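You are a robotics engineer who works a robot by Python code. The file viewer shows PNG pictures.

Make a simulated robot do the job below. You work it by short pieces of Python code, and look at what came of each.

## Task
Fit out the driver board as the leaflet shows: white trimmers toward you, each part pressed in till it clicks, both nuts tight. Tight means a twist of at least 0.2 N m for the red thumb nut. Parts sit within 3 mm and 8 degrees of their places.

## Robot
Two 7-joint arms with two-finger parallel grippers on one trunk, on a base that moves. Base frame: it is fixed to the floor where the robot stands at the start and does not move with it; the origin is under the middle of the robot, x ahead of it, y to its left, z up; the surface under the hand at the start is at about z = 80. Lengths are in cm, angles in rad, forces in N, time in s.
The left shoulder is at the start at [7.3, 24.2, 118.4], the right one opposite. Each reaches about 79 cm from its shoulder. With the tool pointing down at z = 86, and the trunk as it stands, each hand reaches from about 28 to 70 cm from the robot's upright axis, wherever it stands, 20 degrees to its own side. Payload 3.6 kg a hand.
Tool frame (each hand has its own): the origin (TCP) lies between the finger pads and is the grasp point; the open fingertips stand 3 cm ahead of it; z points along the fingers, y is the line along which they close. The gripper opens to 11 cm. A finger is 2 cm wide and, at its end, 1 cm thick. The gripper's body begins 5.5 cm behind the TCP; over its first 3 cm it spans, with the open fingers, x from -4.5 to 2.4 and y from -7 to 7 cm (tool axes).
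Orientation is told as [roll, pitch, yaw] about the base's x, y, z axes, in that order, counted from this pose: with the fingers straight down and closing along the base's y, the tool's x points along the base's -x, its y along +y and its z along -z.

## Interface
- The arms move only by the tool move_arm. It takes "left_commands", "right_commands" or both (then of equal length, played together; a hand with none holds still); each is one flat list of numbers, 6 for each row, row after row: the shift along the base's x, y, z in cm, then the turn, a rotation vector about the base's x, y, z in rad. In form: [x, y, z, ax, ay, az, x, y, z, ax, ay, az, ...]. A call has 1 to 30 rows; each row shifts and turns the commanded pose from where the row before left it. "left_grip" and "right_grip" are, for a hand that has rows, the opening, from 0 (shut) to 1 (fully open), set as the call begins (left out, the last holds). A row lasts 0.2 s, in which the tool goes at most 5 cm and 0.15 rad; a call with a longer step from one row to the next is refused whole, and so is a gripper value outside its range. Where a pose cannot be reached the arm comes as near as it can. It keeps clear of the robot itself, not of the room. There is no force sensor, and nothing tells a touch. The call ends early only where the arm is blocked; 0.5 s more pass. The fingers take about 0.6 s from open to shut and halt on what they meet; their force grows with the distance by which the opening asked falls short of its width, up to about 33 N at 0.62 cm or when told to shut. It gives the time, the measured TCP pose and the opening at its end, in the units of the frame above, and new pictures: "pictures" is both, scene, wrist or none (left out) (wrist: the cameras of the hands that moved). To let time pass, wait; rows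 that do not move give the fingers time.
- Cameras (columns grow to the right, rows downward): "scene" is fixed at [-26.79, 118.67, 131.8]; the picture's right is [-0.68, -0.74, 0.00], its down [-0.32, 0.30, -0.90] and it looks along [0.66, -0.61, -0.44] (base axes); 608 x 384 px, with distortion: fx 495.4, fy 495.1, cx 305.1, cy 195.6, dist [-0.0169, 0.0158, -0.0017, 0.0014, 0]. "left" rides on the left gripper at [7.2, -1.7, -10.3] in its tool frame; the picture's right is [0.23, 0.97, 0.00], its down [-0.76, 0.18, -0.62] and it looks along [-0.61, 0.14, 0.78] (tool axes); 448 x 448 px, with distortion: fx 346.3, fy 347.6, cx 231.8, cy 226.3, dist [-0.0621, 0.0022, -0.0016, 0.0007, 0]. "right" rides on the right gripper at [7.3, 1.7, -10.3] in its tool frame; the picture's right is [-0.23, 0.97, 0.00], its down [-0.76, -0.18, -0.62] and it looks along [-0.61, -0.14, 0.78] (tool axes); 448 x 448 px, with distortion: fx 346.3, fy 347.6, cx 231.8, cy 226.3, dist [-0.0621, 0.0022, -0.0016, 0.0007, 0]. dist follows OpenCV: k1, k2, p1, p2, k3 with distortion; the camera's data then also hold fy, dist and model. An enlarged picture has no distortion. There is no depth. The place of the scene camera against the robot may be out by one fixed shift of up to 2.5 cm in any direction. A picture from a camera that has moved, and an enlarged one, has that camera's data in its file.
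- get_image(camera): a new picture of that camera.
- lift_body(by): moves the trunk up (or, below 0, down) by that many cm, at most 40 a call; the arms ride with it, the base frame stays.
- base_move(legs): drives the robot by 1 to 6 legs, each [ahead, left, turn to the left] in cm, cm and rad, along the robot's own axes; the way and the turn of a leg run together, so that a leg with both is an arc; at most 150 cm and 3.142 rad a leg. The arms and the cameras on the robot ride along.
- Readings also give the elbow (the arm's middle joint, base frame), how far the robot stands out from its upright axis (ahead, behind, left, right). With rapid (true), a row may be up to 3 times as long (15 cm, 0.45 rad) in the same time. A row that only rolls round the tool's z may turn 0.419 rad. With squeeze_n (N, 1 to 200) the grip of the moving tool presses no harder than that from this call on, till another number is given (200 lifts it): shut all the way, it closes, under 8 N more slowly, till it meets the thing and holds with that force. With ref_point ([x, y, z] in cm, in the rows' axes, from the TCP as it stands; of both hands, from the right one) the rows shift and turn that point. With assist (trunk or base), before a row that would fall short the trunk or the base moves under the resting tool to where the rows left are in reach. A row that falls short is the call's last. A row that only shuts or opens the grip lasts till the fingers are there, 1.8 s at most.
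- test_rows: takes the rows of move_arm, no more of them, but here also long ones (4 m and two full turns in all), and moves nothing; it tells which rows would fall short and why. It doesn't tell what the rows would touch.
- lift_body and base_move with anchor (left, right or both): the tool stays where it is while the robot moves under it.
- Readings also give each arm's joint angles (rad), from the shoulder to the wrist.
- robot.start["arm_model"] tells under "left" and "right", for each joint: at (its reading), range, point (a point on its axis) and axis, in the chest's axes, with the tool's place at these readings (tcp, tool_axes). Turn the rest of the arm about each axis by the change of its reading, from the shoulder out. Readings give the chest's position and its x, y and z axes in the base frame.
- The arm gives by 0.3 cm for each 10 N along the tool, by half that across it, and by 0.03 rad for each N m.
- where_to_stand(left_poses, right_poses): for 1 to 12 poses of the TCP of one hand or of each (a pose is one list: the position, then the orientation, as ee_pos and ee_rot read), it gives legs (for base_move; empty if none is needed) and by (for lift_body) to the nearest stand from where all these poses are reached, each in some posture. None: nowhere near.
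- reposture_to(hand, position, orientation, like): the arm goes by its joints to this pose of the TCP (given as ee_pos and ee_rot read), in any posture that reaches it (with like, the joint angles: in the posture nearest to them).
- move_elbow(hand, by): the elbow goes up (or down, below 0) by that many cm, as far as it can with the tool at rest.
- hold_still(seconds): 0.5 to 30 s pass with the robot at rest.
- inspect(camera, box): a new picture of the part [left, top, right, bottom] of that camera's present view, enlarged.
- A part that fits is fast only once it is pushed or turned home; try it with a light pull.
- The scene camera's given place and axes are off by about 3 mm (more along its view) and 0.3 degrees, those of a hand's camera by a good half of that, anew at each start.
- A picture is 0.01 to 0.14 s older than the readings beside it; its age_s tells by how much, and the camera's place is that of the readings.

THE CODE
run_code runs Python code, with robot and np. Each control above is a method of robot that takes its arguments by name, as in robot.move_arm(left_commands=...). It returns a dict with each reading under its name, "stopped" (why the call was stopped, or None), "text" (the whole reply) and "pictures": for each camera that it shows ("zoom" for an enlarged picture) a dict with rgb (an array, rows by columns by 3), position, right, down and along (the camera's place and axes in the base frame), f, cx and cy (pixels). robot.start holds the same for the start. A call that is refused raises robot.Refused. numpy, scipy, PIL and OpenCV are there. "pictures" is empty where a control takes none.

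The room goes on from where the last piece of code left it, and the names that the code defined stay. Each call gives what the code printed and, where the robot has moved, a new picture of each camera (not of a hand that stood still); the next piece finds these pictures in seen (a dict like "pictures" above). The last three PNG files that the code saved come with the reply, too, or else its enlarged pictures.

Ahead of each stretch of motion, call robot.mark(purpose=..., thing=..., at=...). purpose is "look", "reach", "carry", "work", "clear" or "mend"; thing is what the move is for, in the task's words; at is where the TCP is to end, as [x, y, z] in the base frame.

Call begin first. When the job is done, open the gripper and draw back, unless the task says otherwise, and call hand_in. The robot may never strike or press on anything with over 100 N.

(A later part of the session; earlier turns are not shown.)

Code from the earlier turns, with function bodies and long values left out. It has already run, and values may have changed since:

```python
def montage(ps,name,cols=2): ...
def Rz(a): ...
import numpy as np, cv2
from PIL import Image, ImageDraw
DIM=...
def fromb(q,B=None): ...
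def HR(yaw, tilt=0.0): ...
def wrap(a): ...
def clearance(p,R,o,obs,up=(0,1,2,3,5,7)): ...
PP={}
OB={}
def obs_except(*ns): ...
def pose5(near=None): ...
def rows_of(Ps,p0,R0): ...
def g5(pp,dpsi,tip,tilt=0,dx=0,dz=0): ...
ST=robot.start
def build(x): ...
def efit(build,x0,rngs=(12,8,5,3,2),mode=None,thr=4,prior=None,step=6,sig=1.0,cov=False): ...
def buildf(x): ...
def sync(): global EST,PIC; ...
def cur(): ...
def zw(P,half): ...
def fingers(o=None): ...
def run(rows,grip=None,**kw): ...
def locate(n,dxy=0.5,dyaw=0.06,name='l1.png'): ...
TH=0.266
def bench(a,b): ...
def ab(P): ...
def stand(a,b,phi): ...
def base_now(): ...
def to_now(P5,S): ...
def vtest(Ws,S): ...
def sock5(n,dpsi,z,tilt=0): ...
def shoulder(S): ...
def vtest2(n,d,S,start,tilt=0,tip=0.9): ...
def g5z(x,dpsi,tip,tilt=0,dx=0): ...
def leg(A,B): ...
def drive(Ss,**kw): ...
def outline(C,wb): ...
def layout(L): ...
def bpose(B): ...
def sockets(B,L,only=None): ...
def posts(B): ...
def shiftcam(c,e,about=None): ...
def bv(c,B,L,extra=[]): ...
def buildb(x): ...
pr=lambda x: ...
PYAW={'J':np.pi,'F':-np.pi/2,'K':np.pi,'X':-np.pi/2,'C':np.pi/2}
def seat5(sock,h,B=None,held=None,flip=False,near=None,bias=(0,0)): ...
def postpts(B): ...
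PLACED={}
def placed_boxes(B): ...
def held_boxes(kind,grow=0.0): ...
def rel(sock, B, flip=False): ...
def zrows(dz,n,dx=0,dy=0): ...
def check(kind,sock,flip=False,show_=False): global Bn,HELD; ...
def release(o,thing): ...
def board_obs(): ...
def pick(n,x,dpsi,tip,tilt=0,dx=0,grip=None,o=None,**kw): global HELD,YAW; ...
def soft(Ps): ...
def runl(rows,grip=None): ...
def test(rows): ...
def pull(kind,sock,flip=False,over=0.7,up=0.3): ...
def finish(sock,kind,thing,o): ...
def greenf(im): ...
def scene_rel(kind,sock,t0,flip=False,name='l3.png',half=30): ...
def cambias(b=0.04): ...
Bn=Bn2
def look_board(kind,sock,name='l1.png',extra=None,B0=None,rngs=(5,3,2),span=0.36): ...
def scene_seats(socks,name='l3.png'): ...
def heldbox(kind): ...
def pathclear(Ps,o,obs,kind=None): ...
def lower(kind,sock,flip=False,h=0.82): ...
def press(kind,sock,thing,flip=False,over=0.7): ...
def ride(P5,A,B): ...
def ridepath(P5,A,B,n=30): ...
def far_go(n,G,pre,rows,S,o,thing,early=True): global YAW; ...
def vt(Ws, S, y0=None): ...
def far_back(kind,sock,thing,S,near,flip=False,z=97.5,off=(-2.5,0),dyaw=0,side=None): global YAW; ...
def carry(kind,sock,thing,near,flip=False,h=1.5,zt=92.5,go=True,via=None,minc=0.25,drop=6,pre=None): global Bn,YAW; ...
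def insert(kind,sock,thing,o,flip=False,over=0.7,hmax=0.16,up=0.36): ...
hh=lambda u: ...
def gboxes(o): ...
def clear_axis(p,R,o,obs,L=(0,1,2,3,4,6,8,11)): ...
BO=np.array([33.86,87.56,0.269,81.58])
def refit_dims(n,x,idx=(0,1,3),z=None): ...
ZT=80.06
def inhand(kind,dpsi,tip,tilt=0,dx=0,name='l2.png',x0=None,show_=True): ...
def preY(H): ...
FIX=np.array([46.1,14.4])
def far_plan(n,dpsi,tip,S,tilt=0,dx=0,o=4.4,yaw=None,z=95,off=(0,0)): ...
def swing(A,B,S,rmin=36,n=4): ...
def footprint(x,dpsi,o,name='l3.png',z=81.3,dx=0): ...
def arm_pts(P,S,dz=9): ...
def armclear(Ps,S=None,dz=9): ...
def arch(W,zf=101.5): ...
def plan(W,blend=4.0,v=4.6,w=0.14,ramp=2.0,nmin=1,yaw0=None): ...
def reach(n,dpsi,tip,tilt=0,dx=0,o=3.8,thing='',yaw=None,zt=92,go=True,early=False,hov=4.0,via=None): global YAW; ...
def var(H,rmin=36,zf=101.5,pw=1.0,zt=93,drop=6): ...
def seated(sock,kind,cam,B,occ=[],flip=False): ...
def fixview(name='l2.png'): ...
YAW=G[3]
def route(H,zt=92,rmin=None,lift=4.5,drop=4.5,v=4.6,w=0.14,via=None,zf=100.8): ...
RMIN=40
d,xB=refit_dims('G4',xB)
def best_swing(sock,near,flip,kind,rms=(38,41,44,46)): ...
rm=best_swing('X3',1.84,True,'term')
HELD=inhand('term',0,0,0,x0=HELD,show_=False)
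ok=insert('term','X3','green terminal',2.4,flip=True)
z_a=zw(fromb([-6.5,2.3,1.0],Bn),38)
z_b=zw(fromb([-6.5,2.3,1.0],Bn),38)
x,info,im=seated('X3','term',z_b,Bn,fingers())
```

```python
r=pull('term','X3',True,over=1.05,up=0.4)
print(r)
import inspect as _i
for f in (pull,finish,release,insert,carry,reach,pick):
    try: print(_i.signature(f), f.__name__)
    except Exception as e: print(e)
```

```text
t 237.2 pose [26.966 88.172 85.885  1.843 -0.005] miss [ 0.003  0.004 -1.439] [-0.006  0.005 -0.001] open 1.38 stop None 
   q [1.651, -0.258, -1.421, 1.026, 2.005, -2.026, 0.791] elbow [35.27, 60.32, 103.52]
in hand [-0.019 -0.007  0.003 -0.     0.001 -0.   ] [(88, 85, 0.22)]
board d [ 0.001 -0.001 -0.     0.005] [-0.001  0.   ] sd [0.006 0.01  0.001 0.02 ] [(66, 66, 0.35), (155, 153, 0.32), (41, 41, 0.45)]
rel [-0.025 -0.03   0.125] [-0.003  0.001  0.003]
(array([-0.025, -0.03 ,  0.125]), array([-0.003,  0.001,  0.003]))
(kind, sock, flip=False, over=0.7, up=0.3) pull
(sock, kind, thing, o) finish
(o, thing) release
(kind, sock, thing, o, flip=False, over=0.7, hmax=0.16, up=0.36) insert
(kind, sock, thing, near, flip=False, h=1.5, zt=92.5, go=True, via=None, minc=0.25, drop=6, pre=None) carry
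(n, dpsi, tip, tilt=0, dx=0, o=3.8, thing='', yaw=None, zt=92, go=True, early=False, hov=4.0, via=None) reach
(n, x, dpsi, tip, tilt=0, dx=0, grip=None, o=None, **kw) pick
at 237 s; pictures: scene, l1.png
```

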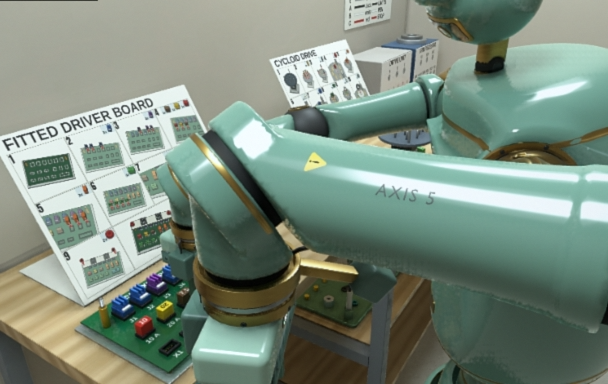

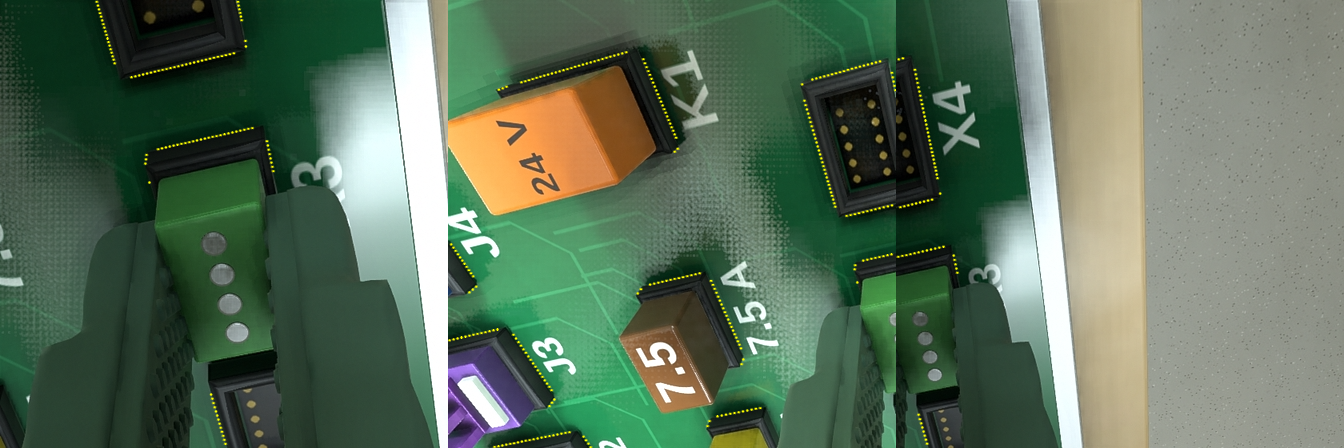

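```python
finish('X3','term','green terminal',2.4)
print(pose5() if callable(pose5) and pose5.__code__.co_argcount==0 else '', YAW)
print({k:np.round(v,2).tolist() for k,v in PP.items()})
print(PLACED)
print(DIM)
```

```text
t 237.7 pose [26.957 88.271 86.008  1.843 -0.004] miss [-0.008  0.099  0.123] [ 0.001  0.    -0.   ] open 2.38 stop None 
   q [1.651, -0.26, -1.419, 1.021, 2.004, -2.026, 0.787] elbow [35.27, 60.32, 103.52]
board d [-0.01   0.046 -0.     0.027] [ 0. -0.] sd [0.005 0.009 0.001 0.018] [(78, 78, 0.3), (155, 154, 0.41), (50, 50, 0.49)]
seated X3 [-0.002  0.     0.06  -0.    -0.003 -0.004] [(161, 157, 0.91)] hand [-0.01   0.024  0.23 ]
 1.8398944161196689
{'B1': [30.54, 25.37, 0.4], 'B2': [34.54, 20.73, -2.96], 'B3': [40.92, 2.5, 0.67], 'P3': [52.45, -43.58, 1.41], 'FY': [76.85, 36.02, -0.34], 'FB': [41.55, -11.03, 1.94], 'O2': [50.65, -9.51, 2.24], 'O3': [50.14, -15.75, -1.14], 'G2': [35.12, 10.21, 1.67], 'G3': [48.44, 3.18, 3.07], 'G4': [44.76, -18.87, 1.54], 'CPU': [70.35, 41.44, 2.68], 'P1': [39.46, 50.28, 1.52], 'P2': [34.46, 39.56, 0.87], 'G1': [40.34, 41.32, 1.93], 'O1': [43.47, 23.67, 1.82], 'FR': [62.13, 34.5, 1.63]}
{'J4': 'drv', 'J2': 'drv', 'J1': 'drv', 'J3': 'drv', 'J5': 'drv', 'J6': 'drv', 'F1': 'fuse', 'F2': 'fuse', 'F3': 'fuse', 'K1': 'relay', 'K2': 'relay', 'K3': 'relay', 'X3': 'term'}
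{'drv': [np.float64(2.7775999999999996), np.float64(1.984), np.float64(0.6547200000000001), np.float64(1.488), np.float64(2.3808), np.float64(1.5872000000000002), np.float64(2.71808), np.float64(1.8847999999999998), np.float64(1.5872000000000002), np.float64(-0.28768), np.float64(0.248), np.float64(1.10112), np.float64(0.37696), np.float64(1.3887999999999998), np.float64(1.8054400000000002)], 'term': [np.float64(2.3362878513690495), np.float64(1.4743627764452572), np.float64(0.6553800000000001), np.float64(2.1182116288295973), np.float64(1.986), np.float64(1.0923)], 'relay': [np.float64(2.527969199243613), np.float64(1.5771396007521625), np.float64(0.65208), np.float64(3.0292254944238866), np.float64(2.1736), np.float64(1.1856)], 'fuse': [2.15, np.float64(1.3741371228695127), np.float64(0.6534), np.float64(2.378002011447048), np.float64(1.782), np.float64(0.99)], 'cpu': [np.float64(5.759399999999999), np.float64(2.1846), np.float64(0.6553800000000001), np.float64(1.54908), np.float64(5.3622000000000005), np.float64(1.7874), np.float64(-0.2979), np.float64(1.6881), np.float64(1.4895), np.float64(1.3901999999999999), np.float64(2.3335500000000002), np.float64(1.93635), np.float64(0.8937), np.float64(0.8937)]}
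at 238 s; pictures: scene, right, l1.png
```

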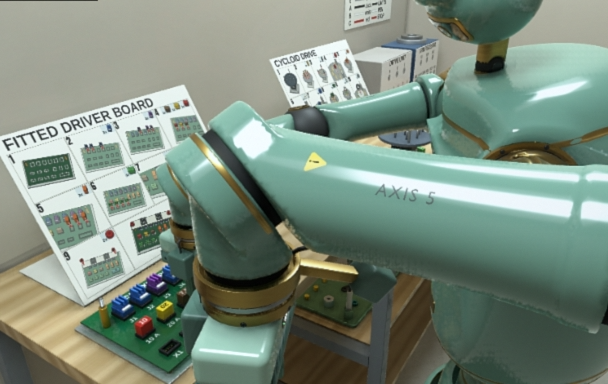

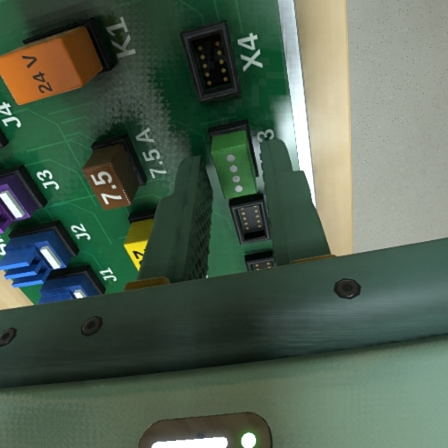

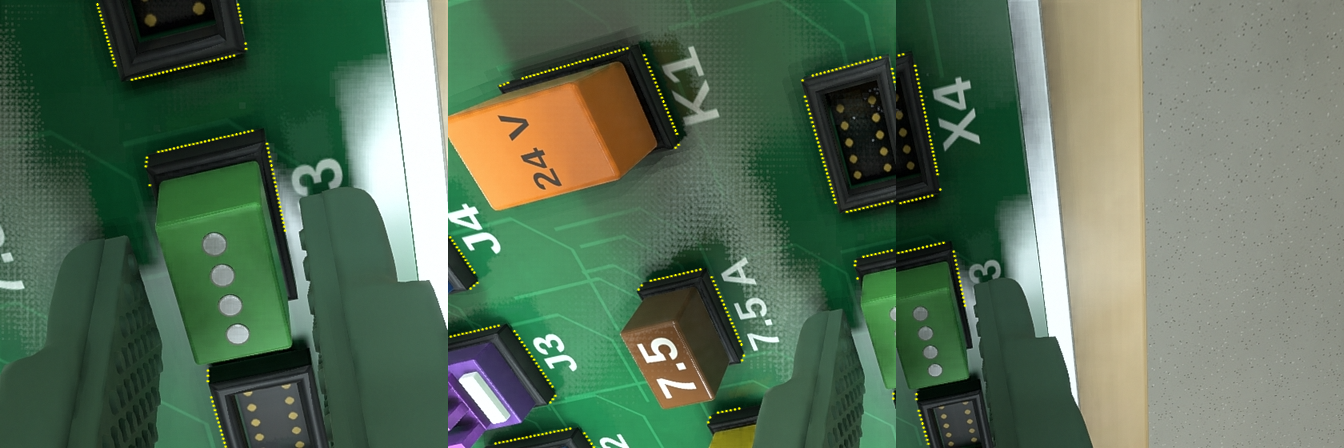

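```python
import inspect as _i
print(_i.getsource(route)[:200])
print('RMIN',RMIN,'YAW',YAW, 'pose',pose5(YAW))
for dpsi,yw,tilts in ((-np.pi/2,1.5,(0,0.05,0.1,0.15)),(np.pi/2,-1.64,(-0.1,-0.05,0))):
    for tl in tilts:
        G=g5(PP['G3'],dpsi,1.15,tl,0); G[3]=yw+wrap(G[3]-yw)
        print(round(dpsi,2),tl,G,clear_axis(G[:3],HR(*G[3:]),3.6,obs_except('G3')),clearance(G[:3],HR(*G[3:]),3.6,obs_except('G3')))
for dpsi,yw,tl in ((-np.pi/2,1.5,0.1),(np.pi/2,-1.64,-0.03)):
    Ps,rows=reach('G3',dpsi,1.15,tl,0,3.6,'green terminal',yaw=yw,go=False)
```

```text
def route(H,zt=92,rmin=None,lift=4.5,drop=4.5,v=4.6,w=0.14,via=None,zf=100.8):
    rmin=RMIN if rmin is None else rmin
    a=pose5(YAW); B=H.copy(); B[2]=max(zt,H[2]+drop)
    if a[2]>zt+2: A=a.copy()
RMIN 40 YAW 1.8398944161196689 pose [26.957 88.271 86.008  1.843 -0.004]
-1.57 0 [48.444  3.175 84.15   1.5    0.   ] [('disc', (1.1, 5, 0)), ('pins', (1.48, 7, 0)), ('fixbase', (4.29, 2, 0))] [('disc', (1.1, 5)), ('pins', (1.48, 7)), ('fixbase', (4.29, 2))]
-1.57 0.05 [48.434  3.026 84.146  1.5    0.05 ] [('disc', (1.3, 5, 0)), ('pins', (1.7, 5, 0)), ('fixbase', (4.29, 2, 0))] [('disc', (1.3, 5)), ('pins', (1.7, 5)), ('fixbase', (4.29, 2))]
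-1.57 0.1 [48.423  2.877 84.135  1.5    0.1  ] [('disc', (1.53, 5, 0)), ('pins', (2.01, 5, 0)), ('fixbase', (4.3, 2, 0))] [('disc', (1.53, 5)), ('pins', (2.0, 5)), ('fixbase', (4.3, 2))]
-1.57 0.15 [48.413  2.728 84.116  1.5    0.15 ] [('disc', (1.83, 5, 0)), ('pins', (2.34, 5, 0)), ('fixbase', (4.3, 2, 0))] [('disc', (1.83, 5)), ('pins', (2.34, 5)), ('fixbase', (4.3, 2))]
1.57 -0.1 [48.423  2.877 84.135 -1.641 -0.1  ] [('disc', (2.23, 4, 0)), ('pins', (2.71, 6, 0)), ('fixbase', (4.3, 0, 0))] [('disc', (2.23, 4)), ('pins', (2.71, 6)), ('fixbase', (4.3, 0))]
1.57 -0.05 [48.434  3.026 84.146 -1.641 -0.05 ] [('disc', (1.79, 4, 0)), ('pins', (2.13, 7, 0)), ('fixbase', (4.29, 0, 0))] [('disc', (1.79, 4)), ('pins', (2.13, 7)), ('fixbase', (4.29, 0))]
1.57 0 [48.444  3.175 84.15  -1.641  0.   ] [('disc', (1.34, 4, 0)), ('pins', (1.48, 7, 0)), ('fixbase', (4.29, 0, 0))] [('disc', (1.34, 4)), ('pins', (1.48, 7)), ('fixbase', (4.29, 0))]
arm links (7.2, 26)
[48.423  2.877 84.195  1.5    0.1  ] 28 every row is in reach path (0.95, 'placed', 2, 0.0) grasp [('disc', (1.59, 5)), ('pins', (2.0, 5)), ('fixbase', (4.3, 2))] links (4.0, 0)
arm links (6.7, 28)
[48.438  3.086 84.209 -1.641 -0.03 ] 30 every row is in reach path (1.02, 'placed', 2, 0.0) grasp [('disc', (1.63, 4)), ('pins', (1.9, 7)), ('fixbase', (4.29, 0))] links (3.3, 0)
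at 238 s; pictures: scene
```

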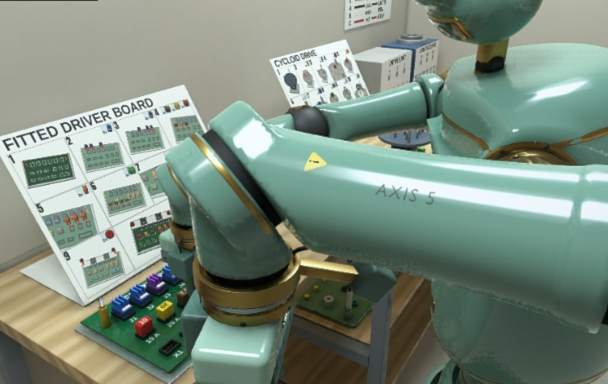

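```python
xB=reach('G3',-np.pi/2,1.15,0.08,0,3.6,'green terminal',yaw=1.5,early=True)
print(xB)
footprint(xB,-np.pi/2,3.6)
```

```text
arm links (7.1, 26)
[48.427  2.936 84.2    1.5    0.08 ] 28 every row is in reach path (1.34, 'placed', 2, 0.0) grasp [('disc', (1.49, 5)), ('pins', (1.88, 5)), ('fixbase', (4.3, 2))] links (3.8, 0)
t 243.7 pose [48.555  2.994 88.212  1.498  0.085] miss [0.128 0.058 0.011] [ 0.005 -0.001 -0.003] open 3.57 stop None 
   q [2.185, 2.375, -1.606, 1.738, 2.262, -2.276, -0.618] elbow [20.11, 3.4, 100.86]
G3 found [48.453  3.169  3.075 80.058] shift [ 0.008 -0.007  0.004] free z 79.901 [(191, 175, 0.39)]
[48.453  3.169  3.075 80.058]
at 244 s; pictures: scene, right, l1.png, l3.png
```

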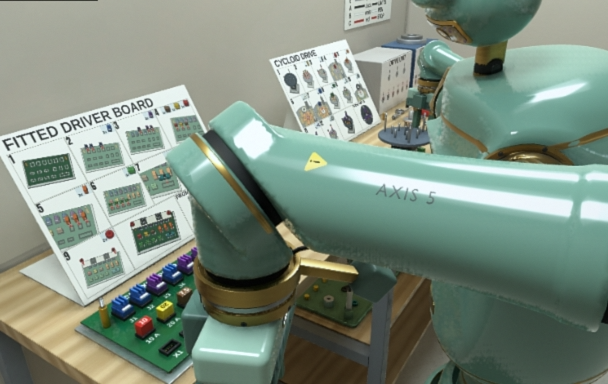

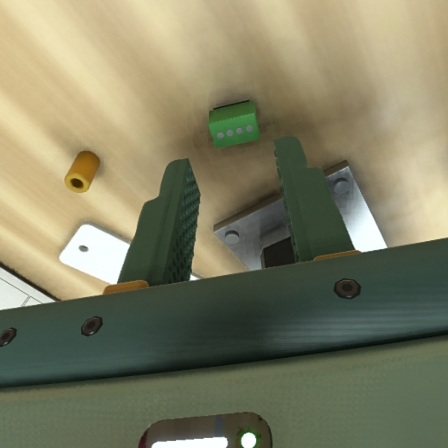

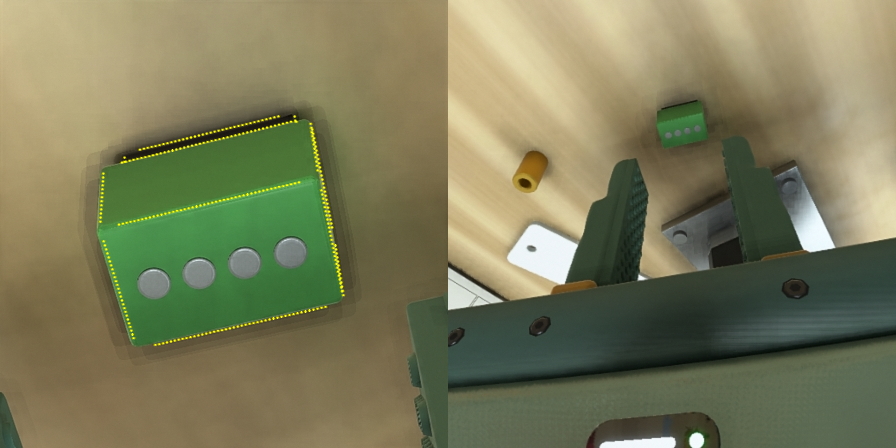

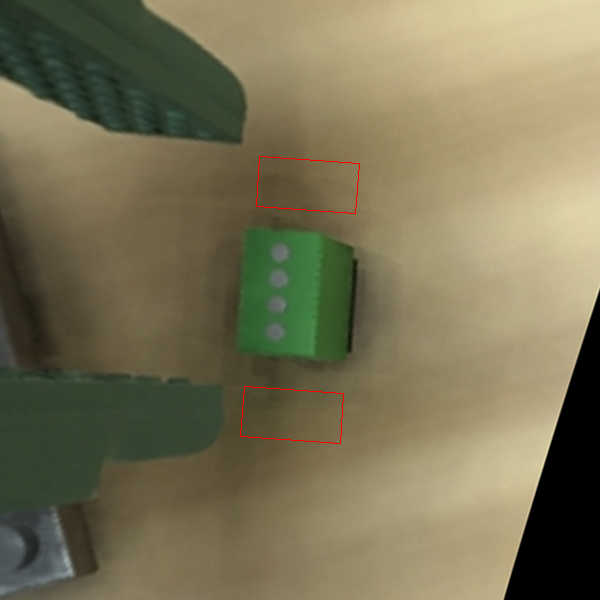

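```python
FANV=[zw(np.array([62.2,9.65,80.4]),50), PIC]
d_,x_=refit_dims('G3',xB)
pick('G3',xB,-np.pi/2,1.15,0.08,0)
```

```text
dims [2.336 1.474 2.118] -> [2.382 1.456 2.124] [48.474  3.157  3.074] [(194, 181, 0.13)]
5 (1.49, 'disc', 5, 4.0) every row is in reach
t 245.0 pose [48.318  2.864 84.149  1.497  0.079] miss [-0.118 -0.066 -0.049] [-0.001  0.005 -0.007] open 3.57 stop None 
   q [2.306, 2.416, -1.723, 1.733, 2.133, -2.248, -0.67] elbow [19.91, 4.05, 97.61]
t 245.6 pose [48.315  2.908 84.223  1.506  0.079] miss [-0.003  0.044  0.074] [0.    0.001 0.008] open 2.3 stop None 
   q [2.307, 2.414, -1.723, 1.731, 2.133, -2.248, -0.677] elbow [19.91, 4.05, 97.61]
in hand [-0.04  -0.002  0.09  -0.    -0.002  0.   ] [(117, 116, 0.47)]
opening 2.3
at 246 s; pictures: scene, right, l3.png, l2.png
```

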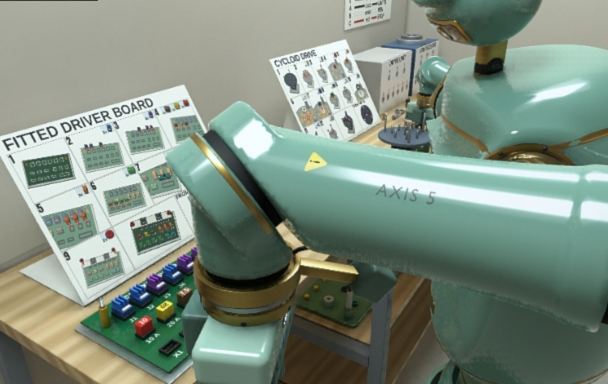

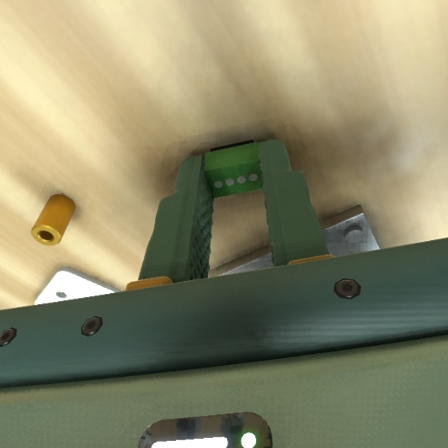

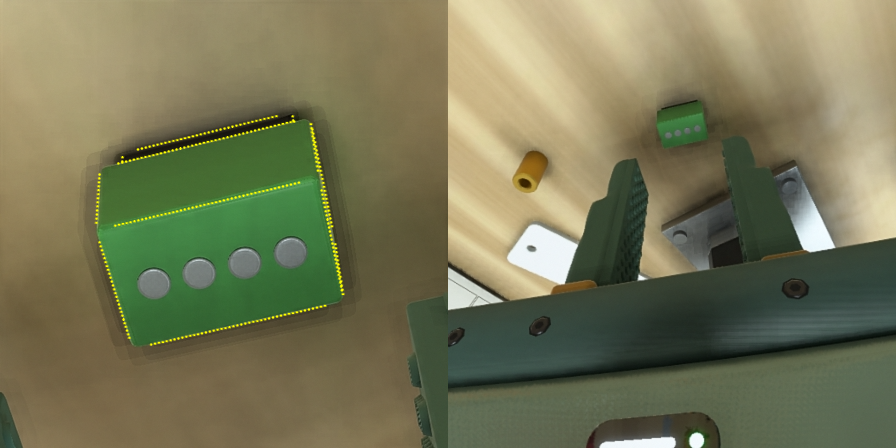

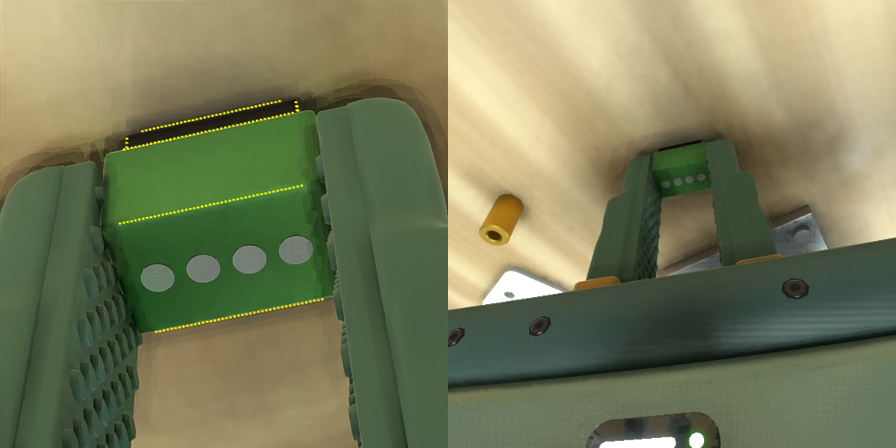

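```python
DIM['term'][0]=2.382; DIM['term'][1]=1.48; DIM['term'][3]=2.13
HELD=inhand('term',-np.pi/2,1.15,0.08,0)
print(PYAW)
for fl,nr in ((True,0.27),(False,3.41)):
    Ps,rows=carry('term','X4','green terminal',nr,flip=fl,go=False)
    print(best_swing('X4',nr,fl,'term'))
```

```text
in hand [ 0.008  0.003  0.07   0.    -0.    -0.001] [(120, 88, 0.43)]
{'J': 3.141592653589793, 'F': -1.5707963267948966, 'K': 3.141592653589793, 'X': -1.5707963267948966, 'C': 1.5707963267948966}
arm links (5.1, 0)
[27.818 84.128 87.291  0.268  0.08 ] 28 every row is in reach (0.87, 'placed', 2, 28.0) [('placed', (0.41, 2)), ('posts', (11.49, 4)), ('leaf1', (19.58, 0))]
{38: True, 41: True, 44: True, 46: True}
41
arm links (5.1, 0)
[28.273 84.26  87.291  3.41   0.08 ] 28 every row is in reach (0.87, 'placed', 0, 28.0) [('placed', (0.4, 0)), ('posts', (9.94, 6)), ('leaf1', (15.5, 6))]
{38: True, 41: True, 44: True, 46: True}
41
at 246 s; pictures: scene, l2.png
```

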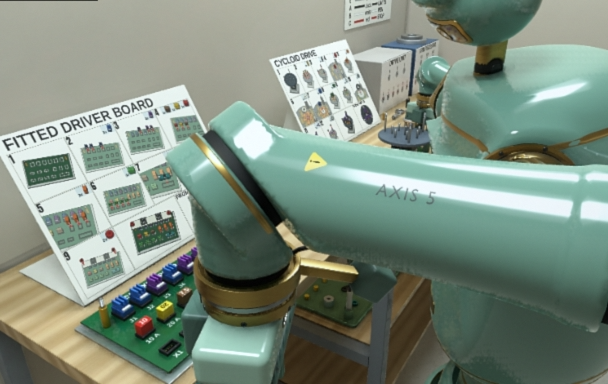

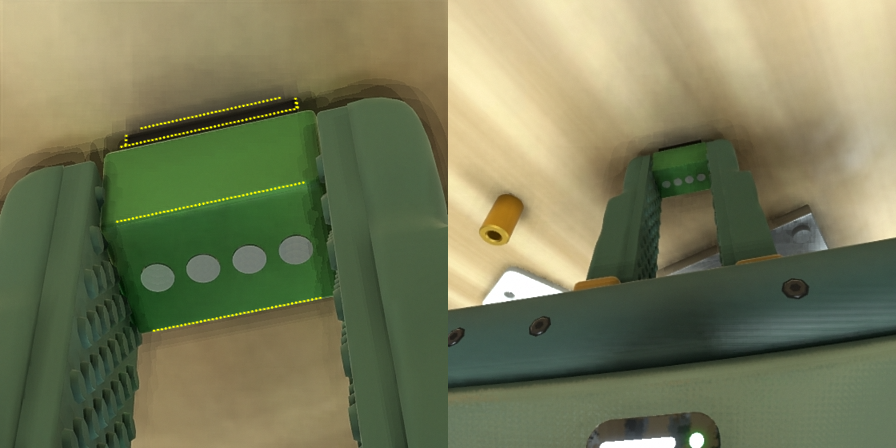

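```python
DIM['term'][0]=2.382; DIM['term'][1]=1.458; DIM['term'][3]=2.124
HELD=inhand('term',-np.pi/2,1.15,0.08,0)
t,w=carry('term','X4','green terminal',0.27,flip=True)
```

```text
in hand [-0.014  0.001  0.052 -0.    -0.001  0.001] [(120, 117, 0.4)]
arm links (5.1, 0)
[27.802 84.126 87.272  0.27   0.079] 28 every row is in reach (0.86, 'placed', 2, 28.0) [('placed', (0.41, 2)), ('posts', (11.49, 4)), ('leaf1', (19.6, 0))]
t 251.6 pose [27.88  84.037 87.068  0.268  0.077] miss [ 0.077 -0.089 -0.203] [-0.006  0.    -0.002] open 2.3 stop None 
   q [1.717, -0.101, -1.508, 1.344, 2.049, -2.019, 2.534] elbow [38.99, 57.63, 104.97]
in hand [-0.011  0.008  0.003 -0.    -0.002  0.001] [(120, 119, 0.53)]
board d [ 0.014 -0.04   0.002  0.044] [ 0.001 -0.   ] sd [0.009 0.007 0.001 0.019] [(88, 88, 0.22), (99, 99, 0.19), (140, 132, 0.32)]
rel [ 0.048 -0.069  1.254] [-0.005  0.    -0.004]
at 252 s; pictures: scene, right, l2.png, l1.png
```

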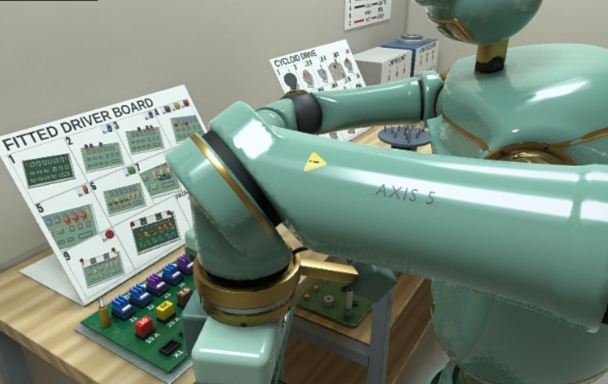

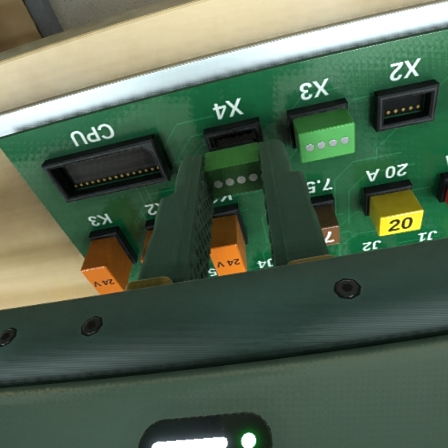

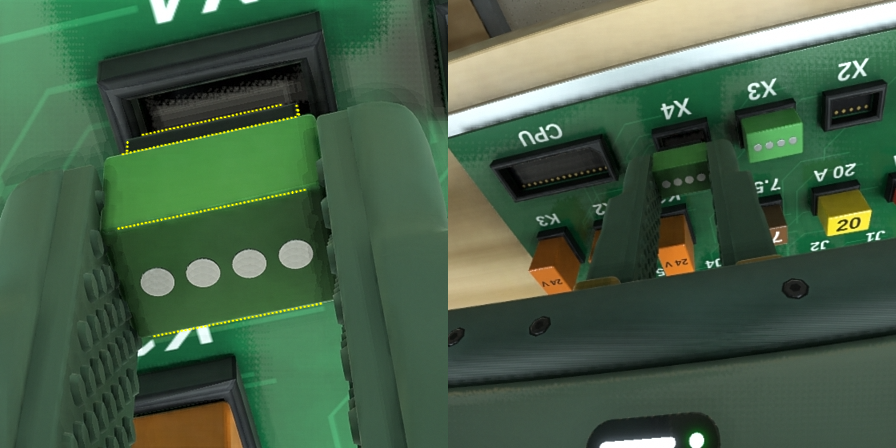

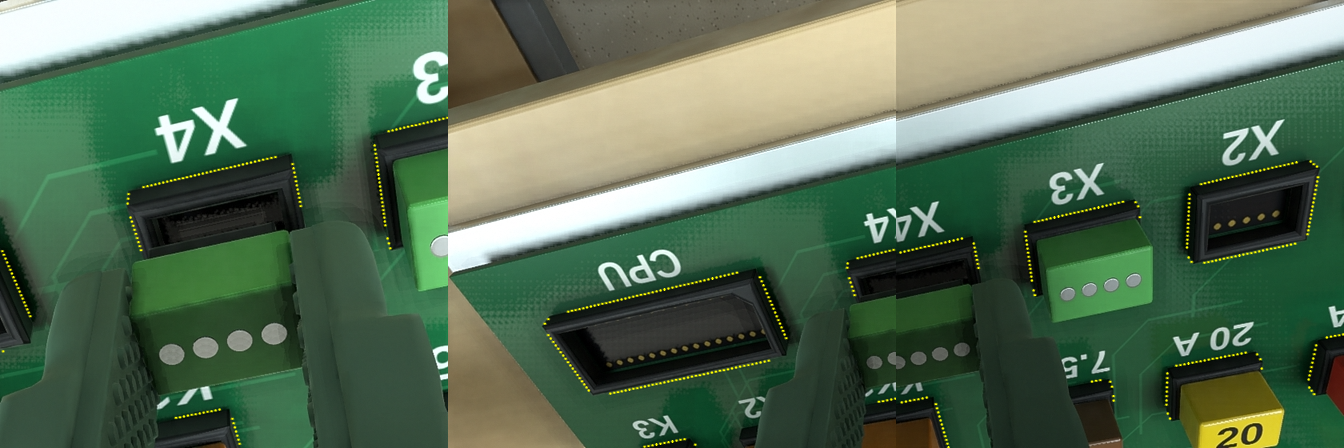

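```python
CPUSV=zw(fromb([-6.5,-8.5,0.3],Bn),70)
ok=insert('term','X4','green terminal',2.95,flip=True,hmax=0.2); print(ok)
Image.fromarray(CPUSV['rgb']).save('l3.png')
```

```text
correction [-0.098  0.019 -0.404  0.004  0.   ]
t 253.5 pose [27.852 84.081 85.751  0.271  0.082] miss [0.07  0.025 0.636] [ 0.002 -0.005 -0.001] open 2.3 stop None 
   q [1.691, -0.105, -1.518, 1.34, 2.005, -1.997, 2.52] elbow [39.14, 57.75, 104.35]
in hand [-0.01   0.     0.006 -0.     0.001  0.   ] [(120, 111, 0.23)]
board d [ 0.105 -0.06   0.002 -0.023] [0.002 0.   ] sd [0.01  0.007 0.001 0.018] [(66, 64, 0.22), (93, 93, 0.22), (130, 124, 0.46)]
rel [-0.017  0.054  0.001] [ 0.    -0.004 -0.001]
t 254.3 pose [27.897 84.184 85.856  0.271  0.078] miss [ 0.045  0.103 -0.955] [-0.007  0.003  0.   ] open 2.3 stop None 
   q [1.698, -0.103, -1.52, 1.342, 2.018, -1.998, 2.522] elbow [39.14, 57.9, 104.31]
in hand [-0.     0.     0.006 -0.     0.002  0.   ] [(121, 113, 0.23)]
board d [0.141 0.016 0.002 0.061] [0. 0.] sd [0.01  0.007 0.001 0.018] [(67, 62, 0.14), (93, 92, 0.15), (129, 126, 0.37)]
rel [-0.019  0.054  0.009] [-0.004  0.002 -0.001]
t 255.0 pose [27.685 84.168 86.321  0.27   0.073] miss [-0.212 -0.016  0.465] [ 0.005  0.006 -0.001] open 3.01 stop None 
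   q [1.702, -0.101, -1.513, 1.344, 2.023, -1.997, 2.522] elbow [39.1, 57.64, 104.7]
board d [ 0.074 -0.06   0.001  0.028] [ 0. -0.] sd [0.01  0.008 0.001 0.018] [(72, 63, 0.22), (90, 89, 0.15), (128, 123, 0.37)]
seated X4 [ 0.     0.     0.096 -0.001 -0.001  0.008] [(163, 139, 0.9)] hand [-0.158  0.171  0.51 ]
True
at 255 s; pictures: scene, right, l1.png, l3.png
```

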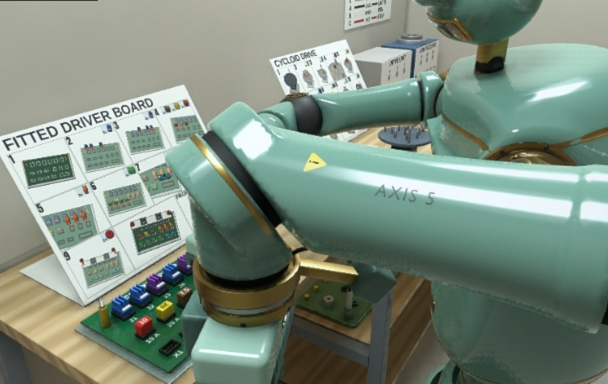

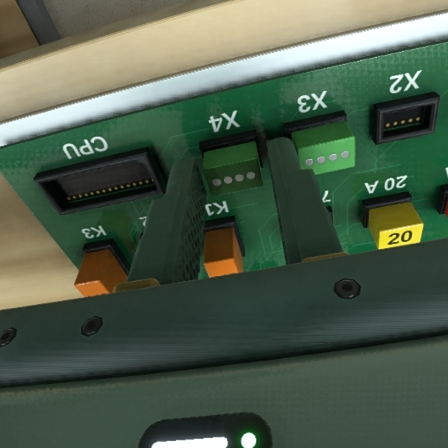

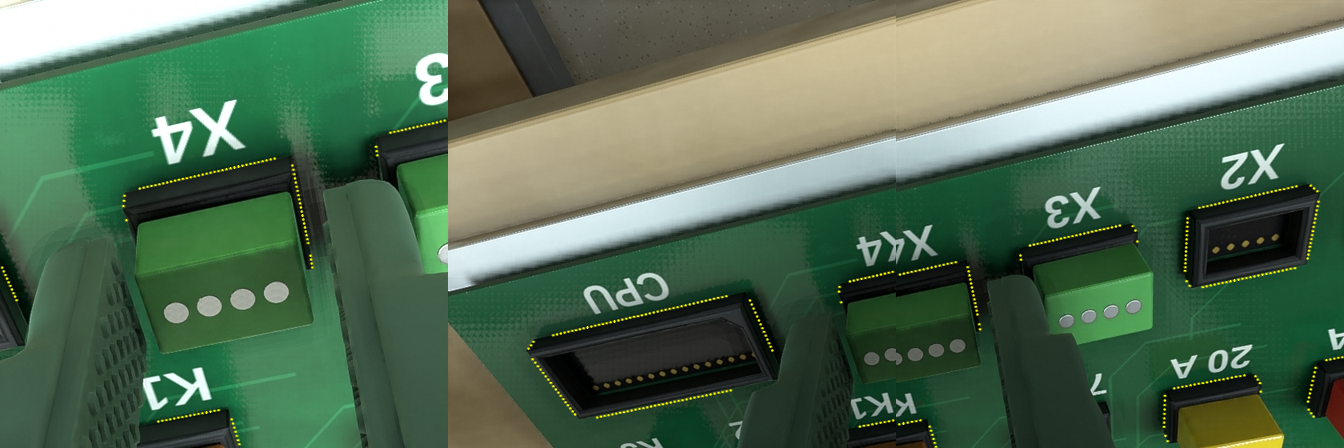

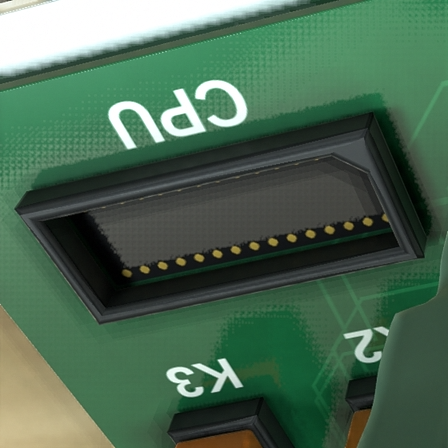

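```python
for tl in (0,0.05,0.1,0.15):
    G=g5(PP['G2'],-np.pi/2,1.15,tl,0)
    print(tl,G,clear_axis(G[:3],HR(*G[3:]),3.6,obs_except('G2')))
for dp in (0,np.pi):
    G=g5(PP['G2'],dp,1.15,0,0); print(dp,G,clear_axis(G[:3],HR(*G[3:]),2.8,obs_except('G2')))
Ps,rows=reach('G2',-np.pi/2,1.15,0.1,0,3.6,'green terminal',yaw=0.1,go=False)
D=stand(6.9,62.2,22); print(D,shoulder(D))
for n in ('G1','CPU'): print(n,np.linalg.norm(PP[n][:2]-shoulder(D)))
print({k:(v.min(0).round(1).tolist(),v.max(0).round(1).tolist()) for k,v in OB.items() if k not in('wall','leaf1','leaf2')})
```

```text
0 [35.125 10.214 84.15   0.104  0.   ] [('disc', (1.1, 5, 0)), ('pins', (3.18, 5, 0)), ('fixbase', (5.29, 2, 0))]
0.05 [34.976 10.198 84.146  0.104  0.05 ] [('disc', (1.32, 5, 0)), ('pins', (3.65, 5, 0)), ('fixbase', (5.29, 2, 0))]
0.1 [34.827 10.182 84.135  0.104  0.1  ] [('disc', (1.61, 5, 0)), ('pins', (4.12, 5, 0)), ('fixbase', (5.29, 2, 0))]
0.15 [34.679 10.167 84.116  0.104  0.15 ] [('disc', (1.98, 5, 0)), ('pins', (4.6, 5, 0)), ('fixbase', (5.3, 2, 0))]
0 [35.125 10.214 84.15   1.675  0.   ] [('disc', (0.4, 4, 0)), ('pins', (1.68, 4, 0)), ('fixbase', (4.2, 0, 0))]
3.141592653589793 [35.125 10.214 84.15   4.816  0.   ] [('disc', (0.4, 4, 0)), ('pins', (1.68, 4, 0)), ('fixbase', (4.2, 2, 0))]
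arm links (8.3, 13)
[34.827 10.182 84.195  0.104  0.1  ] 27 right hand would fall short: row 23, 24, 25, 26, 28 (row 23: joint 2, 5 at its end (1 is at the shoulder); short by 2.0 cm and 0.0 rad; another posture of the arm reaches the last pose; with assist the robot looks for a place from which the rows are in reach) path (1.17, 'placed', 2, 0.0) grasp [('disc', (1.66, 5)), ('pins', (4.12, 5)), ('fixbase', (5.29, 2))] links (9.1, 0)
[-9.693 61.826  0.65 ] [13.51  49.066]
G1 27.926452331009358
CPU 57.35288885092867
{'disc': ([38.9, 7.2, 88.5], [53.4, 21.6, 89.2]), 'pins': ([41.6, 8.2, 89.2], [52.2, 18.8, 94.4]), 'fixbase': ([40.0, 8.0, 80.0], [52.4, 20.3, 81.2]), 'G2': ([34.3, 8.9, 80.0], [36.0, 11.5, 82.1]), 'CPU': ([67.3, 39.2, 80.0], [73.4, 43.7, 81.9]), 'G1': ([39.2, 39.9, 80.0], [41.5, 42.7, 82.1]), 'posts': ([35.1, 76.7, 81.7], [42.7, 101.1, 86.9]), 'placed': ([26.0, 75.8, 81.6], [42.9, 98.7, 84.6]), 'silver0': ([32.2, 31.0, 80.0], [34.8, 33.6, 81.4]), 'silver1': ([41.6, -15.0, 80.0], [44.2, -12.3, 81.4]), 'silver2': ([55.0, -15.5, 80.0], [57.6, -12.9, 81.4]), 'brass0': ([52.0, 35.4, 80.0], [53.2, 36.6, 82.4]), 'brass1': ([45.8, -11.9, 80.0], [47.0, -10.7, 82.4]), 'brass2': ([45.6, -36.4, 80.0], [46.9, -35.2, 82.4]), 'brass3': ([56.6, 2.5, 80.0], [57.9, 3.8, 82.4]), 'brass4': ([55.0, -49.9, 80.0], [56.3, -48.7, 82.4]), 'black1': ([48.8, -12.4, 80.0], [50.2, -11.0, 83.6]), 'black0': ([64.7, 39.9, 80.0], [66.1, 41.3, 83.6]), 'N1': ([39.3, 33.6, 80.0], [42.0, 36.2, 81.4]), 'N2': ([50.8, -37.1, 80.0], [53.5, -34.4, 81.4]), 'strut': ([68.8, 21.4, 80.0], [85.0, 25.9, 103.8])}
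at 255 s; pictures: scene
```

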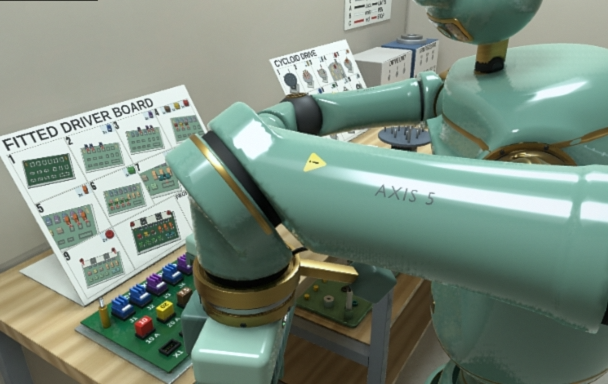

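```python
G=g5(PP['G2'],-np.pi/2,1.15,0.1,0); G[2]+=ZT-80; H=G+[0,0,4,0,0]
for rm in (30,34,38,44,48):
  for zf in (97,100.8):
    Ps,rows=var(H,rm,zf); print('C',rm,zf,len(rows),test(np.vstack([rows,[0,0,-4.3,0,0,0]]))[:130])
# virtual at D
def vroute(a,H,S,rmin=40,zf=100.8,zt=92,lift=4.5,drop=4.5):
    B=H.copy(); B[2]=max(zt,H[2]+drop); A=a.copy(); A[2]=max(zt,a[2]+lift) if a[2]<zt+2 else a[2]
    mid=[]
    for w in swing(A,B,S,rmin,n=4):
        w=w.copy(); Aa,e=arm_pts(w,S); d=min(np.linalg.norm(Aa[8:,:2]-FIX,axis=1).min(),np.linalg.norm(w[:2]-FIX)); w[2]=max(w[2],zf-0.5*max(0,d-12)); mid.append(w)
    return [A]+mid+[B,H]
def vchain(Ws,S,rmin=40):
    a=ride(pose5(YAW),base_now(),S); a[2]=95; W=[a]; idx=[]
    for w in Ws: W+=vroute(W[-1],w,S,rmin); idx.append(len(W))
    out=[to_now(w,S) for w in W]
    try: t=test(rows_of(np.array(out),*cur()))
    except Exception as e: t='ERR '+str(e)
    return t[:220],idx
X1=seat5('X1',0,BO,flip=True,near=0.27); print(X1)
for S in (D,stand(6.9,62.2,16),stand(6.9,60,12)):
  for rm in (36,42):
    print(np.round(shoulder(S),1),rm,vchain([G,X1],S,rm))
```

```text
C 30 97 24 right hand would fall short: row 21, 22, 23, 24, 25 (row 21: joint 2, 5 at its end (1 is at the shoulder); short by 1.1 cm and 0.0
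C 30 100.8 24 right hand would fall short: row 21, 22, 23, 24, 25 (row 21: joint 2, 5 at its end (1 is at the shoulder); short by 2.3 cm and 0.0
C 34 97 25 right hand would fall short: row 22, 23, 24, 25, 26 (row 22: joint 2, 5, 6 at its end (1 is at the shoulder); short by 1.1 cm and 
C 34 100.8 25 right hand would fall short: row 22, 23, 24, 25, 26 (row 22: joint 2, 5 at its end (1 is at the shoulder); short by 2.1 cm and 0.0
C 38 97 25 right hand would fall short: row 22, 23, 24, 25, 26 (row 22: joint 2, 5, 6 at its end (1 is at the shoulder); short by 0.7 cm and 
C 38 100.8 26 right hand would fall short: row 23, 24, 25, 26, 27 (row 23: joint 2, 5 at its end (1 is at the shoulder); short by 2.1 cm and 0.0
C 44 97 26 right hand would fall short: row 23, 24, 25, 26, 27 (row 23: joint 2, 5, 6 at its end (1 is at the shoulder); short by 1.1 cm and 
C 44 100.8 26 right hand would fall short: row 23, 24, 25, 26, 27 (row 23: joint 2, 5 at its end (1 is at the shoulder); short by 1.9 cm and 0.0
C 48 97 26 right hand would fall short: row 23, 24, 25, 26, 27 (row 23: joint 2, 5, 6 at its end (1 is at the shoulder); short by 1.0 cm and 
C 48 100.8 26 right hand would fall short: row 23, 24, 25, 26, 27 (row 23: joint 2, 5 at its end (1 is at the shoulder); short by 1.9 cm and 0.0
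[24.591 95.679 85.785  0.271  0.079]
[13.5 49.1] 36 ('right hand would fall short: row 8 (row 8: joint 2, 6 at its end (1 is at the shoulder); short by 2.8 cm and 0.0 rad; another posture of the arm reaches the last pose; with assist the robot looks for a place from which t', [8, 15])
[13.5 49.1] 42 ('right hand would fall short: row 8 (row 8: joint 2, 6 at its end (1 is at the shoulder); short by 2.8 cm and 0.0 rad; another posture of the arm reaches the last pose; with assist the robot looks for a place from which t', [8, 15])
[12.  46.7] 36 ('every row is in reach', [8, 15])
[12.  46.7] 42 ('every row is in reach', [8, 15])
[11.5 43.1] 36 ('every row is in reach', [8, 15])
[11.5 43.1] 42 ('every row is in reach', [8, 15])
at 255 s; pictures: scene
```

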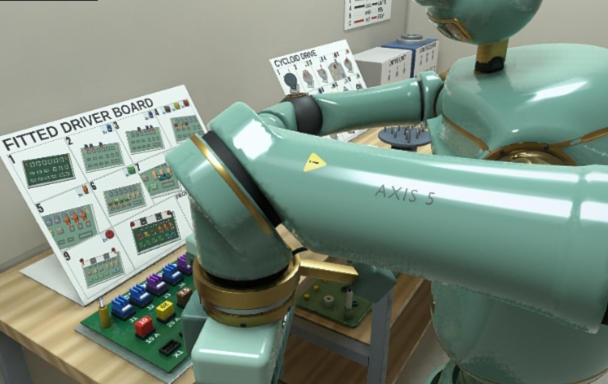

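```python
print({k:v for k,v in ST.items() if k not in('pictures','text')})
def stand_sh(s,phi):
    h=TH+np.radians(phi); p=np.array(s)-(Rz(h)@[10.75,-24.2,0])[:2]; return np.array([*p,h])
def gp(n,dpsi,tip,tilt,yaw,dx=0):
    G=g5(PP[n],dpsi,tip,tilt,dx); G[2]+=ZT-80; G[3]=yaw+wrap(G[3]-yaw); return G
def bp(x,y,z,yaw,tilt=0): return np.array([*fromb([x,y,z]),yaw,tilt])
G2p=gp('G2',-np.pi/2,1.15,0.06,0.1); G1p=gp('G1',0,1.15,0,1.93); X2p=bp(-6.5,6.3,4.2,1.84)
CP=gp('CPU',0,0.9,-0.12,2.68); CS=bp(-6.5,-8.5,3.9,1.84,-0.12)
N1p=np.array([40.6,34.9,83.4,0.5,0]); PL=bp(5.3,12,7.5,1.0); PR=bp(5.3,-12,7.5,1.0)
FG=np.array([53.3,23.9,83.6,0.56,0]); FP=bp(5.3,5,7.2,0.27)
L=np.array(ST['left_ee_pos']); Lr=Rz(-base_now()[2])@[L[0]-base_now()[0],L[1]-base_now()[1],0]; print('left hand in robot frame',Lr,L)
for s,phi in (((13.5,49),16),((13.5,49),18),((13.5,48),18),((13.5,48),14)):
    S=stand_sh(s,phi); print(s,phi,'ab',ab(S),'left ab',ab(S[:2]+(Rz(S[2])@Lr)[:2]))
    print('  ',vchain([G2p,X1,G1p],S,40)); print('  ',vchain([X2p,CP,CS],S,40)); print('  ',vchain([FG,FP,N1p],S,40));print('  ',vchain([PL,N1p,PR],S,40))
for S in (stand(2.6,68,20),stand(9,58.5,25),base_now()): print('left ab',ab(S[:2]+(Rz(S[2])@Lr)[:2]))
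print('board corners ab',[ab(fromb([x,y,0])) for x in (-10,8) for y in (-14,14)], 'leaf1',ab(OB['leaf1'].min(0)))
```

```text
{'stopped': None, 't': 255.0, 'left_ee_pos': [-5.25, 102.27, 100.96], 'left_ee_rot': [0.001, -0.001, 0.695], 'left_opening': 11.0, 'left_joint angles': [0.717, 2.004, -0.312, 2.14, 2.571, -1.834, 0.969], 'left_elbow': [-32.09, 90.86, 120.58], 'right_ee_pos': [27.64, 84.19, 86.34], 'right_ee_rot': [0.001, -0.074, 0.269], 'right_opening': 3.01, 'right_joint angles': [1.702, -0.101, -1.513, 1.344, 2.023, -1.997, 2.522], 'right_elbow': [39.1, 57.64, 104.7], "right joints allow a turn about the tool's z of": [1.047, -5.76], 'trunk travel left (down, up)': [-19.9, 56.4], 'robot x, y, heading': [-4.42, 45.33, 0.69], 'stands out': [53.9, 28.9, 60.3, 30.0], 'chest position': [2.74, 50.97, 108.6], 'chest axes': [[0.7435, 0.619, -0.2529], [-0.6399, 0.7685, -0.0003], [0.1942, 0.1621, 0.9675]]}
left hand in robot frame [35.604 44.443  0.   ] [ -5.25 102.27 100.96]
(13.5, 49) 16 ab [ 8.902 64.027] left ab [ 30.877 116.563]
   ('every row is in reach', [8, 15, 22])
   ('every row is in reach', [8, 15, 22])
   ('every row is in reach', [8, 15, 22])
   ('every row is in reach', [8, 15, 22])
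(13.5, 49) 18 ab [ 8.204 63.422] left ab [ 28.332 116.692]
   ('every row is in reach', [8, 15, 22])
   ('every row is in reach', [8, 15, 22])
   ('every row is in reach', [8, 15, 22])
   ('every row is in reach', [8, 15, 22])
(13.5, 48) 18 ab [ 7.941 62.457] left ab [ 28.069 115.727]
   ('every row is in reach', [8, 15, 22])
   ('every row is in reach', [8, 15, 22])
   ('every row is in reach', [8, 15, 22])
   ('every row is in reach', [8, 15, 22])
(13.5, 48) 14 ab [ 9.358 63.644] left ab [ 33.153 115.38 ]
   ('every row is in reach', [8, 15, 22])
   ('every row is in reach', [8, 15, 22])
   ('every row is in reach', [8, 15, 22])
   ('every row is in reach', [8, 15, 22])
left ab [ 20.857 121.94 ]
left ab [ 22.486 113.826]
left ab [ 21.819 100.053]
board corners ab [array([45.728, 61.55 ]), array([45.644, 89.55 ]), array([63.728, 61.604]), array([63.644, 89.604])] leaf1 [59.128 46.595]
at 255 s; pictures: scene
```

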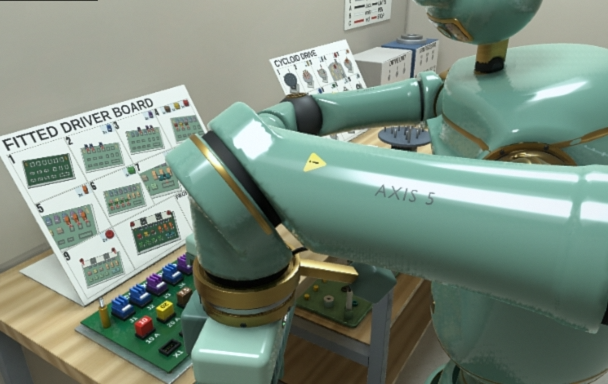

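```python
D=stand_sh((13.5,48.8),17); print(ab(D))
for z,off in ((95,(0,0)),(97,(-2,0)),(95,(-2,0))):
    G,pre,rows,t=far_plan('G2',-np.pi/2,1.15,D,0.06,0,3.6,yaw=0.1,z=z,off=off)
    rp=ridepath(pre,base_now(),D); print('  links ride',min(armclear([p],base_now()+(D-base_now())*u)[0] for p,u in zip(rp,np.linspace(0,1,30))))
    a=pose5(YAW); A=a.copy(); A[2]=92.5
    Ps,_r=plan([A]+arch(swing(A,pre,base_now(),36,n=6))+[pre],blend=[3.5]+[8]*6,yaw0=YAW); print('  links swing',armclear(Ps), pathclear(np.vstack([a,Ps[:3]]),3.6,OB),pathclear(np.vstack([a,Ps[:3]]),3.0,OB),Ps[:4])
```

```text
[ 8.498 63.534]
G [34.946 10.195 84.205  0.104  0.06 ] r 44.2 pre ab [ 43.308 -13.936] 25 every row is in reach arm (1.31, 'pins', 2, 20.3) ride (3.18, 'disc', 2, 19.3) grasp [('disc', (1.43, 5)), ('pins', (3.74, 5)), ('fixbase', (5.29, 2))]
  links ride 15.2
  links swing (8.4, 13) (-0.06, 'placed', 2, 0.0) (0.24, 'placed', 2, 0.0) [[27.685 84.168 87.886  0.27   0.073]
 [27.786 83.679 91.157  0.27   0.073]
 [28.592 79.766 92.612  0.269  0.073]
 [29.565 75.404 92.756  0.267  0.072]]
G [34.946 10.195 84.205  0.104  0.06 ] r 44.2 pre ab [ 41.324 -14.19 ] 25 every row is in reach arm (2.35, 'pins', 2, 20.3) ride (5.46, 'pins', 2, 11.3) grasp [('disc', (1.43, 5)), ('pins', (3.74, 5)), ('fixbase', (5.29, 2))]
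  links ride 17.8
  links swing (8.4, 12) (-0.06, 'placed', 2, 0.0) (0.24, 'placed', 2, 0.0) [[27.685 84.168 87.897  0.27   0.073]
 [27.777 83.665 91.188  0.27   0.073]
 [28.5   79.716 92.7    0.269  0.073]
 [29.379 75.306 92.924  0.267  0.072]]
G [34.946 10.195 84.205  0.104  0.06 ] r 44.2 pre ab [ 41.324 -14.19 ] 25 every row is in reach arm (1.71, 'pins', 2, 20.3) ride (4.36, 'disc', 2, 18.0) grasp [('disc', (1.43, 5)), ('pins', (3.74, 5)), ('fixbase', (5.29, 2))]
  links ride 16.1
  links swing (8.4, 12) (-0.06, 'placed', 2, 0.0) (0.24, 'placed', 2, 0.0) [[27.685 84.168 87.907  0.27   0.073]
 [27.781 83.643 91.213  0.27   0.073]
 [28.517 79.624 92.613  0.269  0.073]
 [29.412 75.185 92.758  0.267  0.072]]
at 255 s; pictures: scene
```

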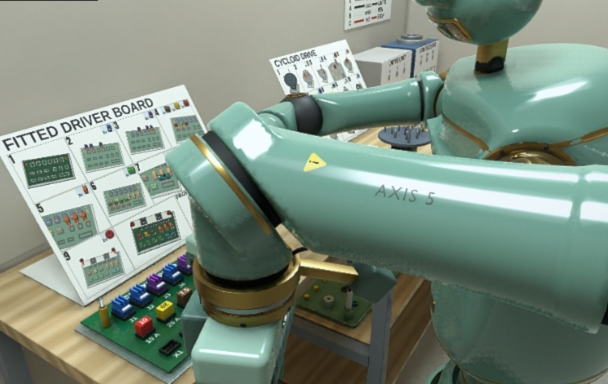

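```python
G,pre,rows,t=far_plan('G2',-np.pi/2,1.15,D,0.06,0,3.6,yaw=0.1,z=97.3,off=(-2,0))
assert t.startswith('every')
xB=far_go('G2',G,pre,rows,D,3.6,'green terminal',early=False)
print(xB); footprint(xB,-np.pi/2,3.6)
```

```text
G [34.946 10.195 84.205  0.104  0.06 ] r 44.2 pre ab [ 41.324 -14.19 ] 25 every row is in reach arm (2.46, 'pins', 2, 20.3) ride (5.46, 'pins', 2, 11.3) grasp [('disc', (1.43, 5)), ('pins', (3.74, 5)), ('fixbase', (5.29, 2))]
t 260.5 pose [43.768 -2.978 97.069  0.237  0.064] miss [ 0.167 -0.15  -0.231] [ 0.004 -0.003  0.005] open 3.01 stop None 
   q [1.988, 2.468, -1.285, 1.691, 2.464, -2.459, 0.609] elbow [16.33, 2.7, 105.37]
t 262.5 legs [[7.368, 17.153, -0.127]] base [-8.14  63.15   0.565] ab [ 8.747 63.069] phi 17.1 stop None pose [33.171  9.674 97.061  0.109  0.062] out [41.6, 32.8, 60.2, 73.6]
6 every row is in reach (3.11, 'G2', 2, 5.0)
t 264.0 pose [35.128 10.201 88.33   0.11   0.062] miss [0.182 0.006 0.126] [ 0.003 -0.002  0.006] open 3.59 stop None 
   q [2.29, 2.482, -1.527, 1.716, 2.178, -2.403, 0.545] elbow [8.07, 20.08, 97.78]
G2 found [35.264 10.132  1.669 80.054] shift [ 0.139 -0.081 -0.006] free z 79.991 [(190, 188, 0.41)]
[35.264 10.132  1.669 80.054]
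at 264 s; pictures: scene, right, left, l1.png, l3.png
```

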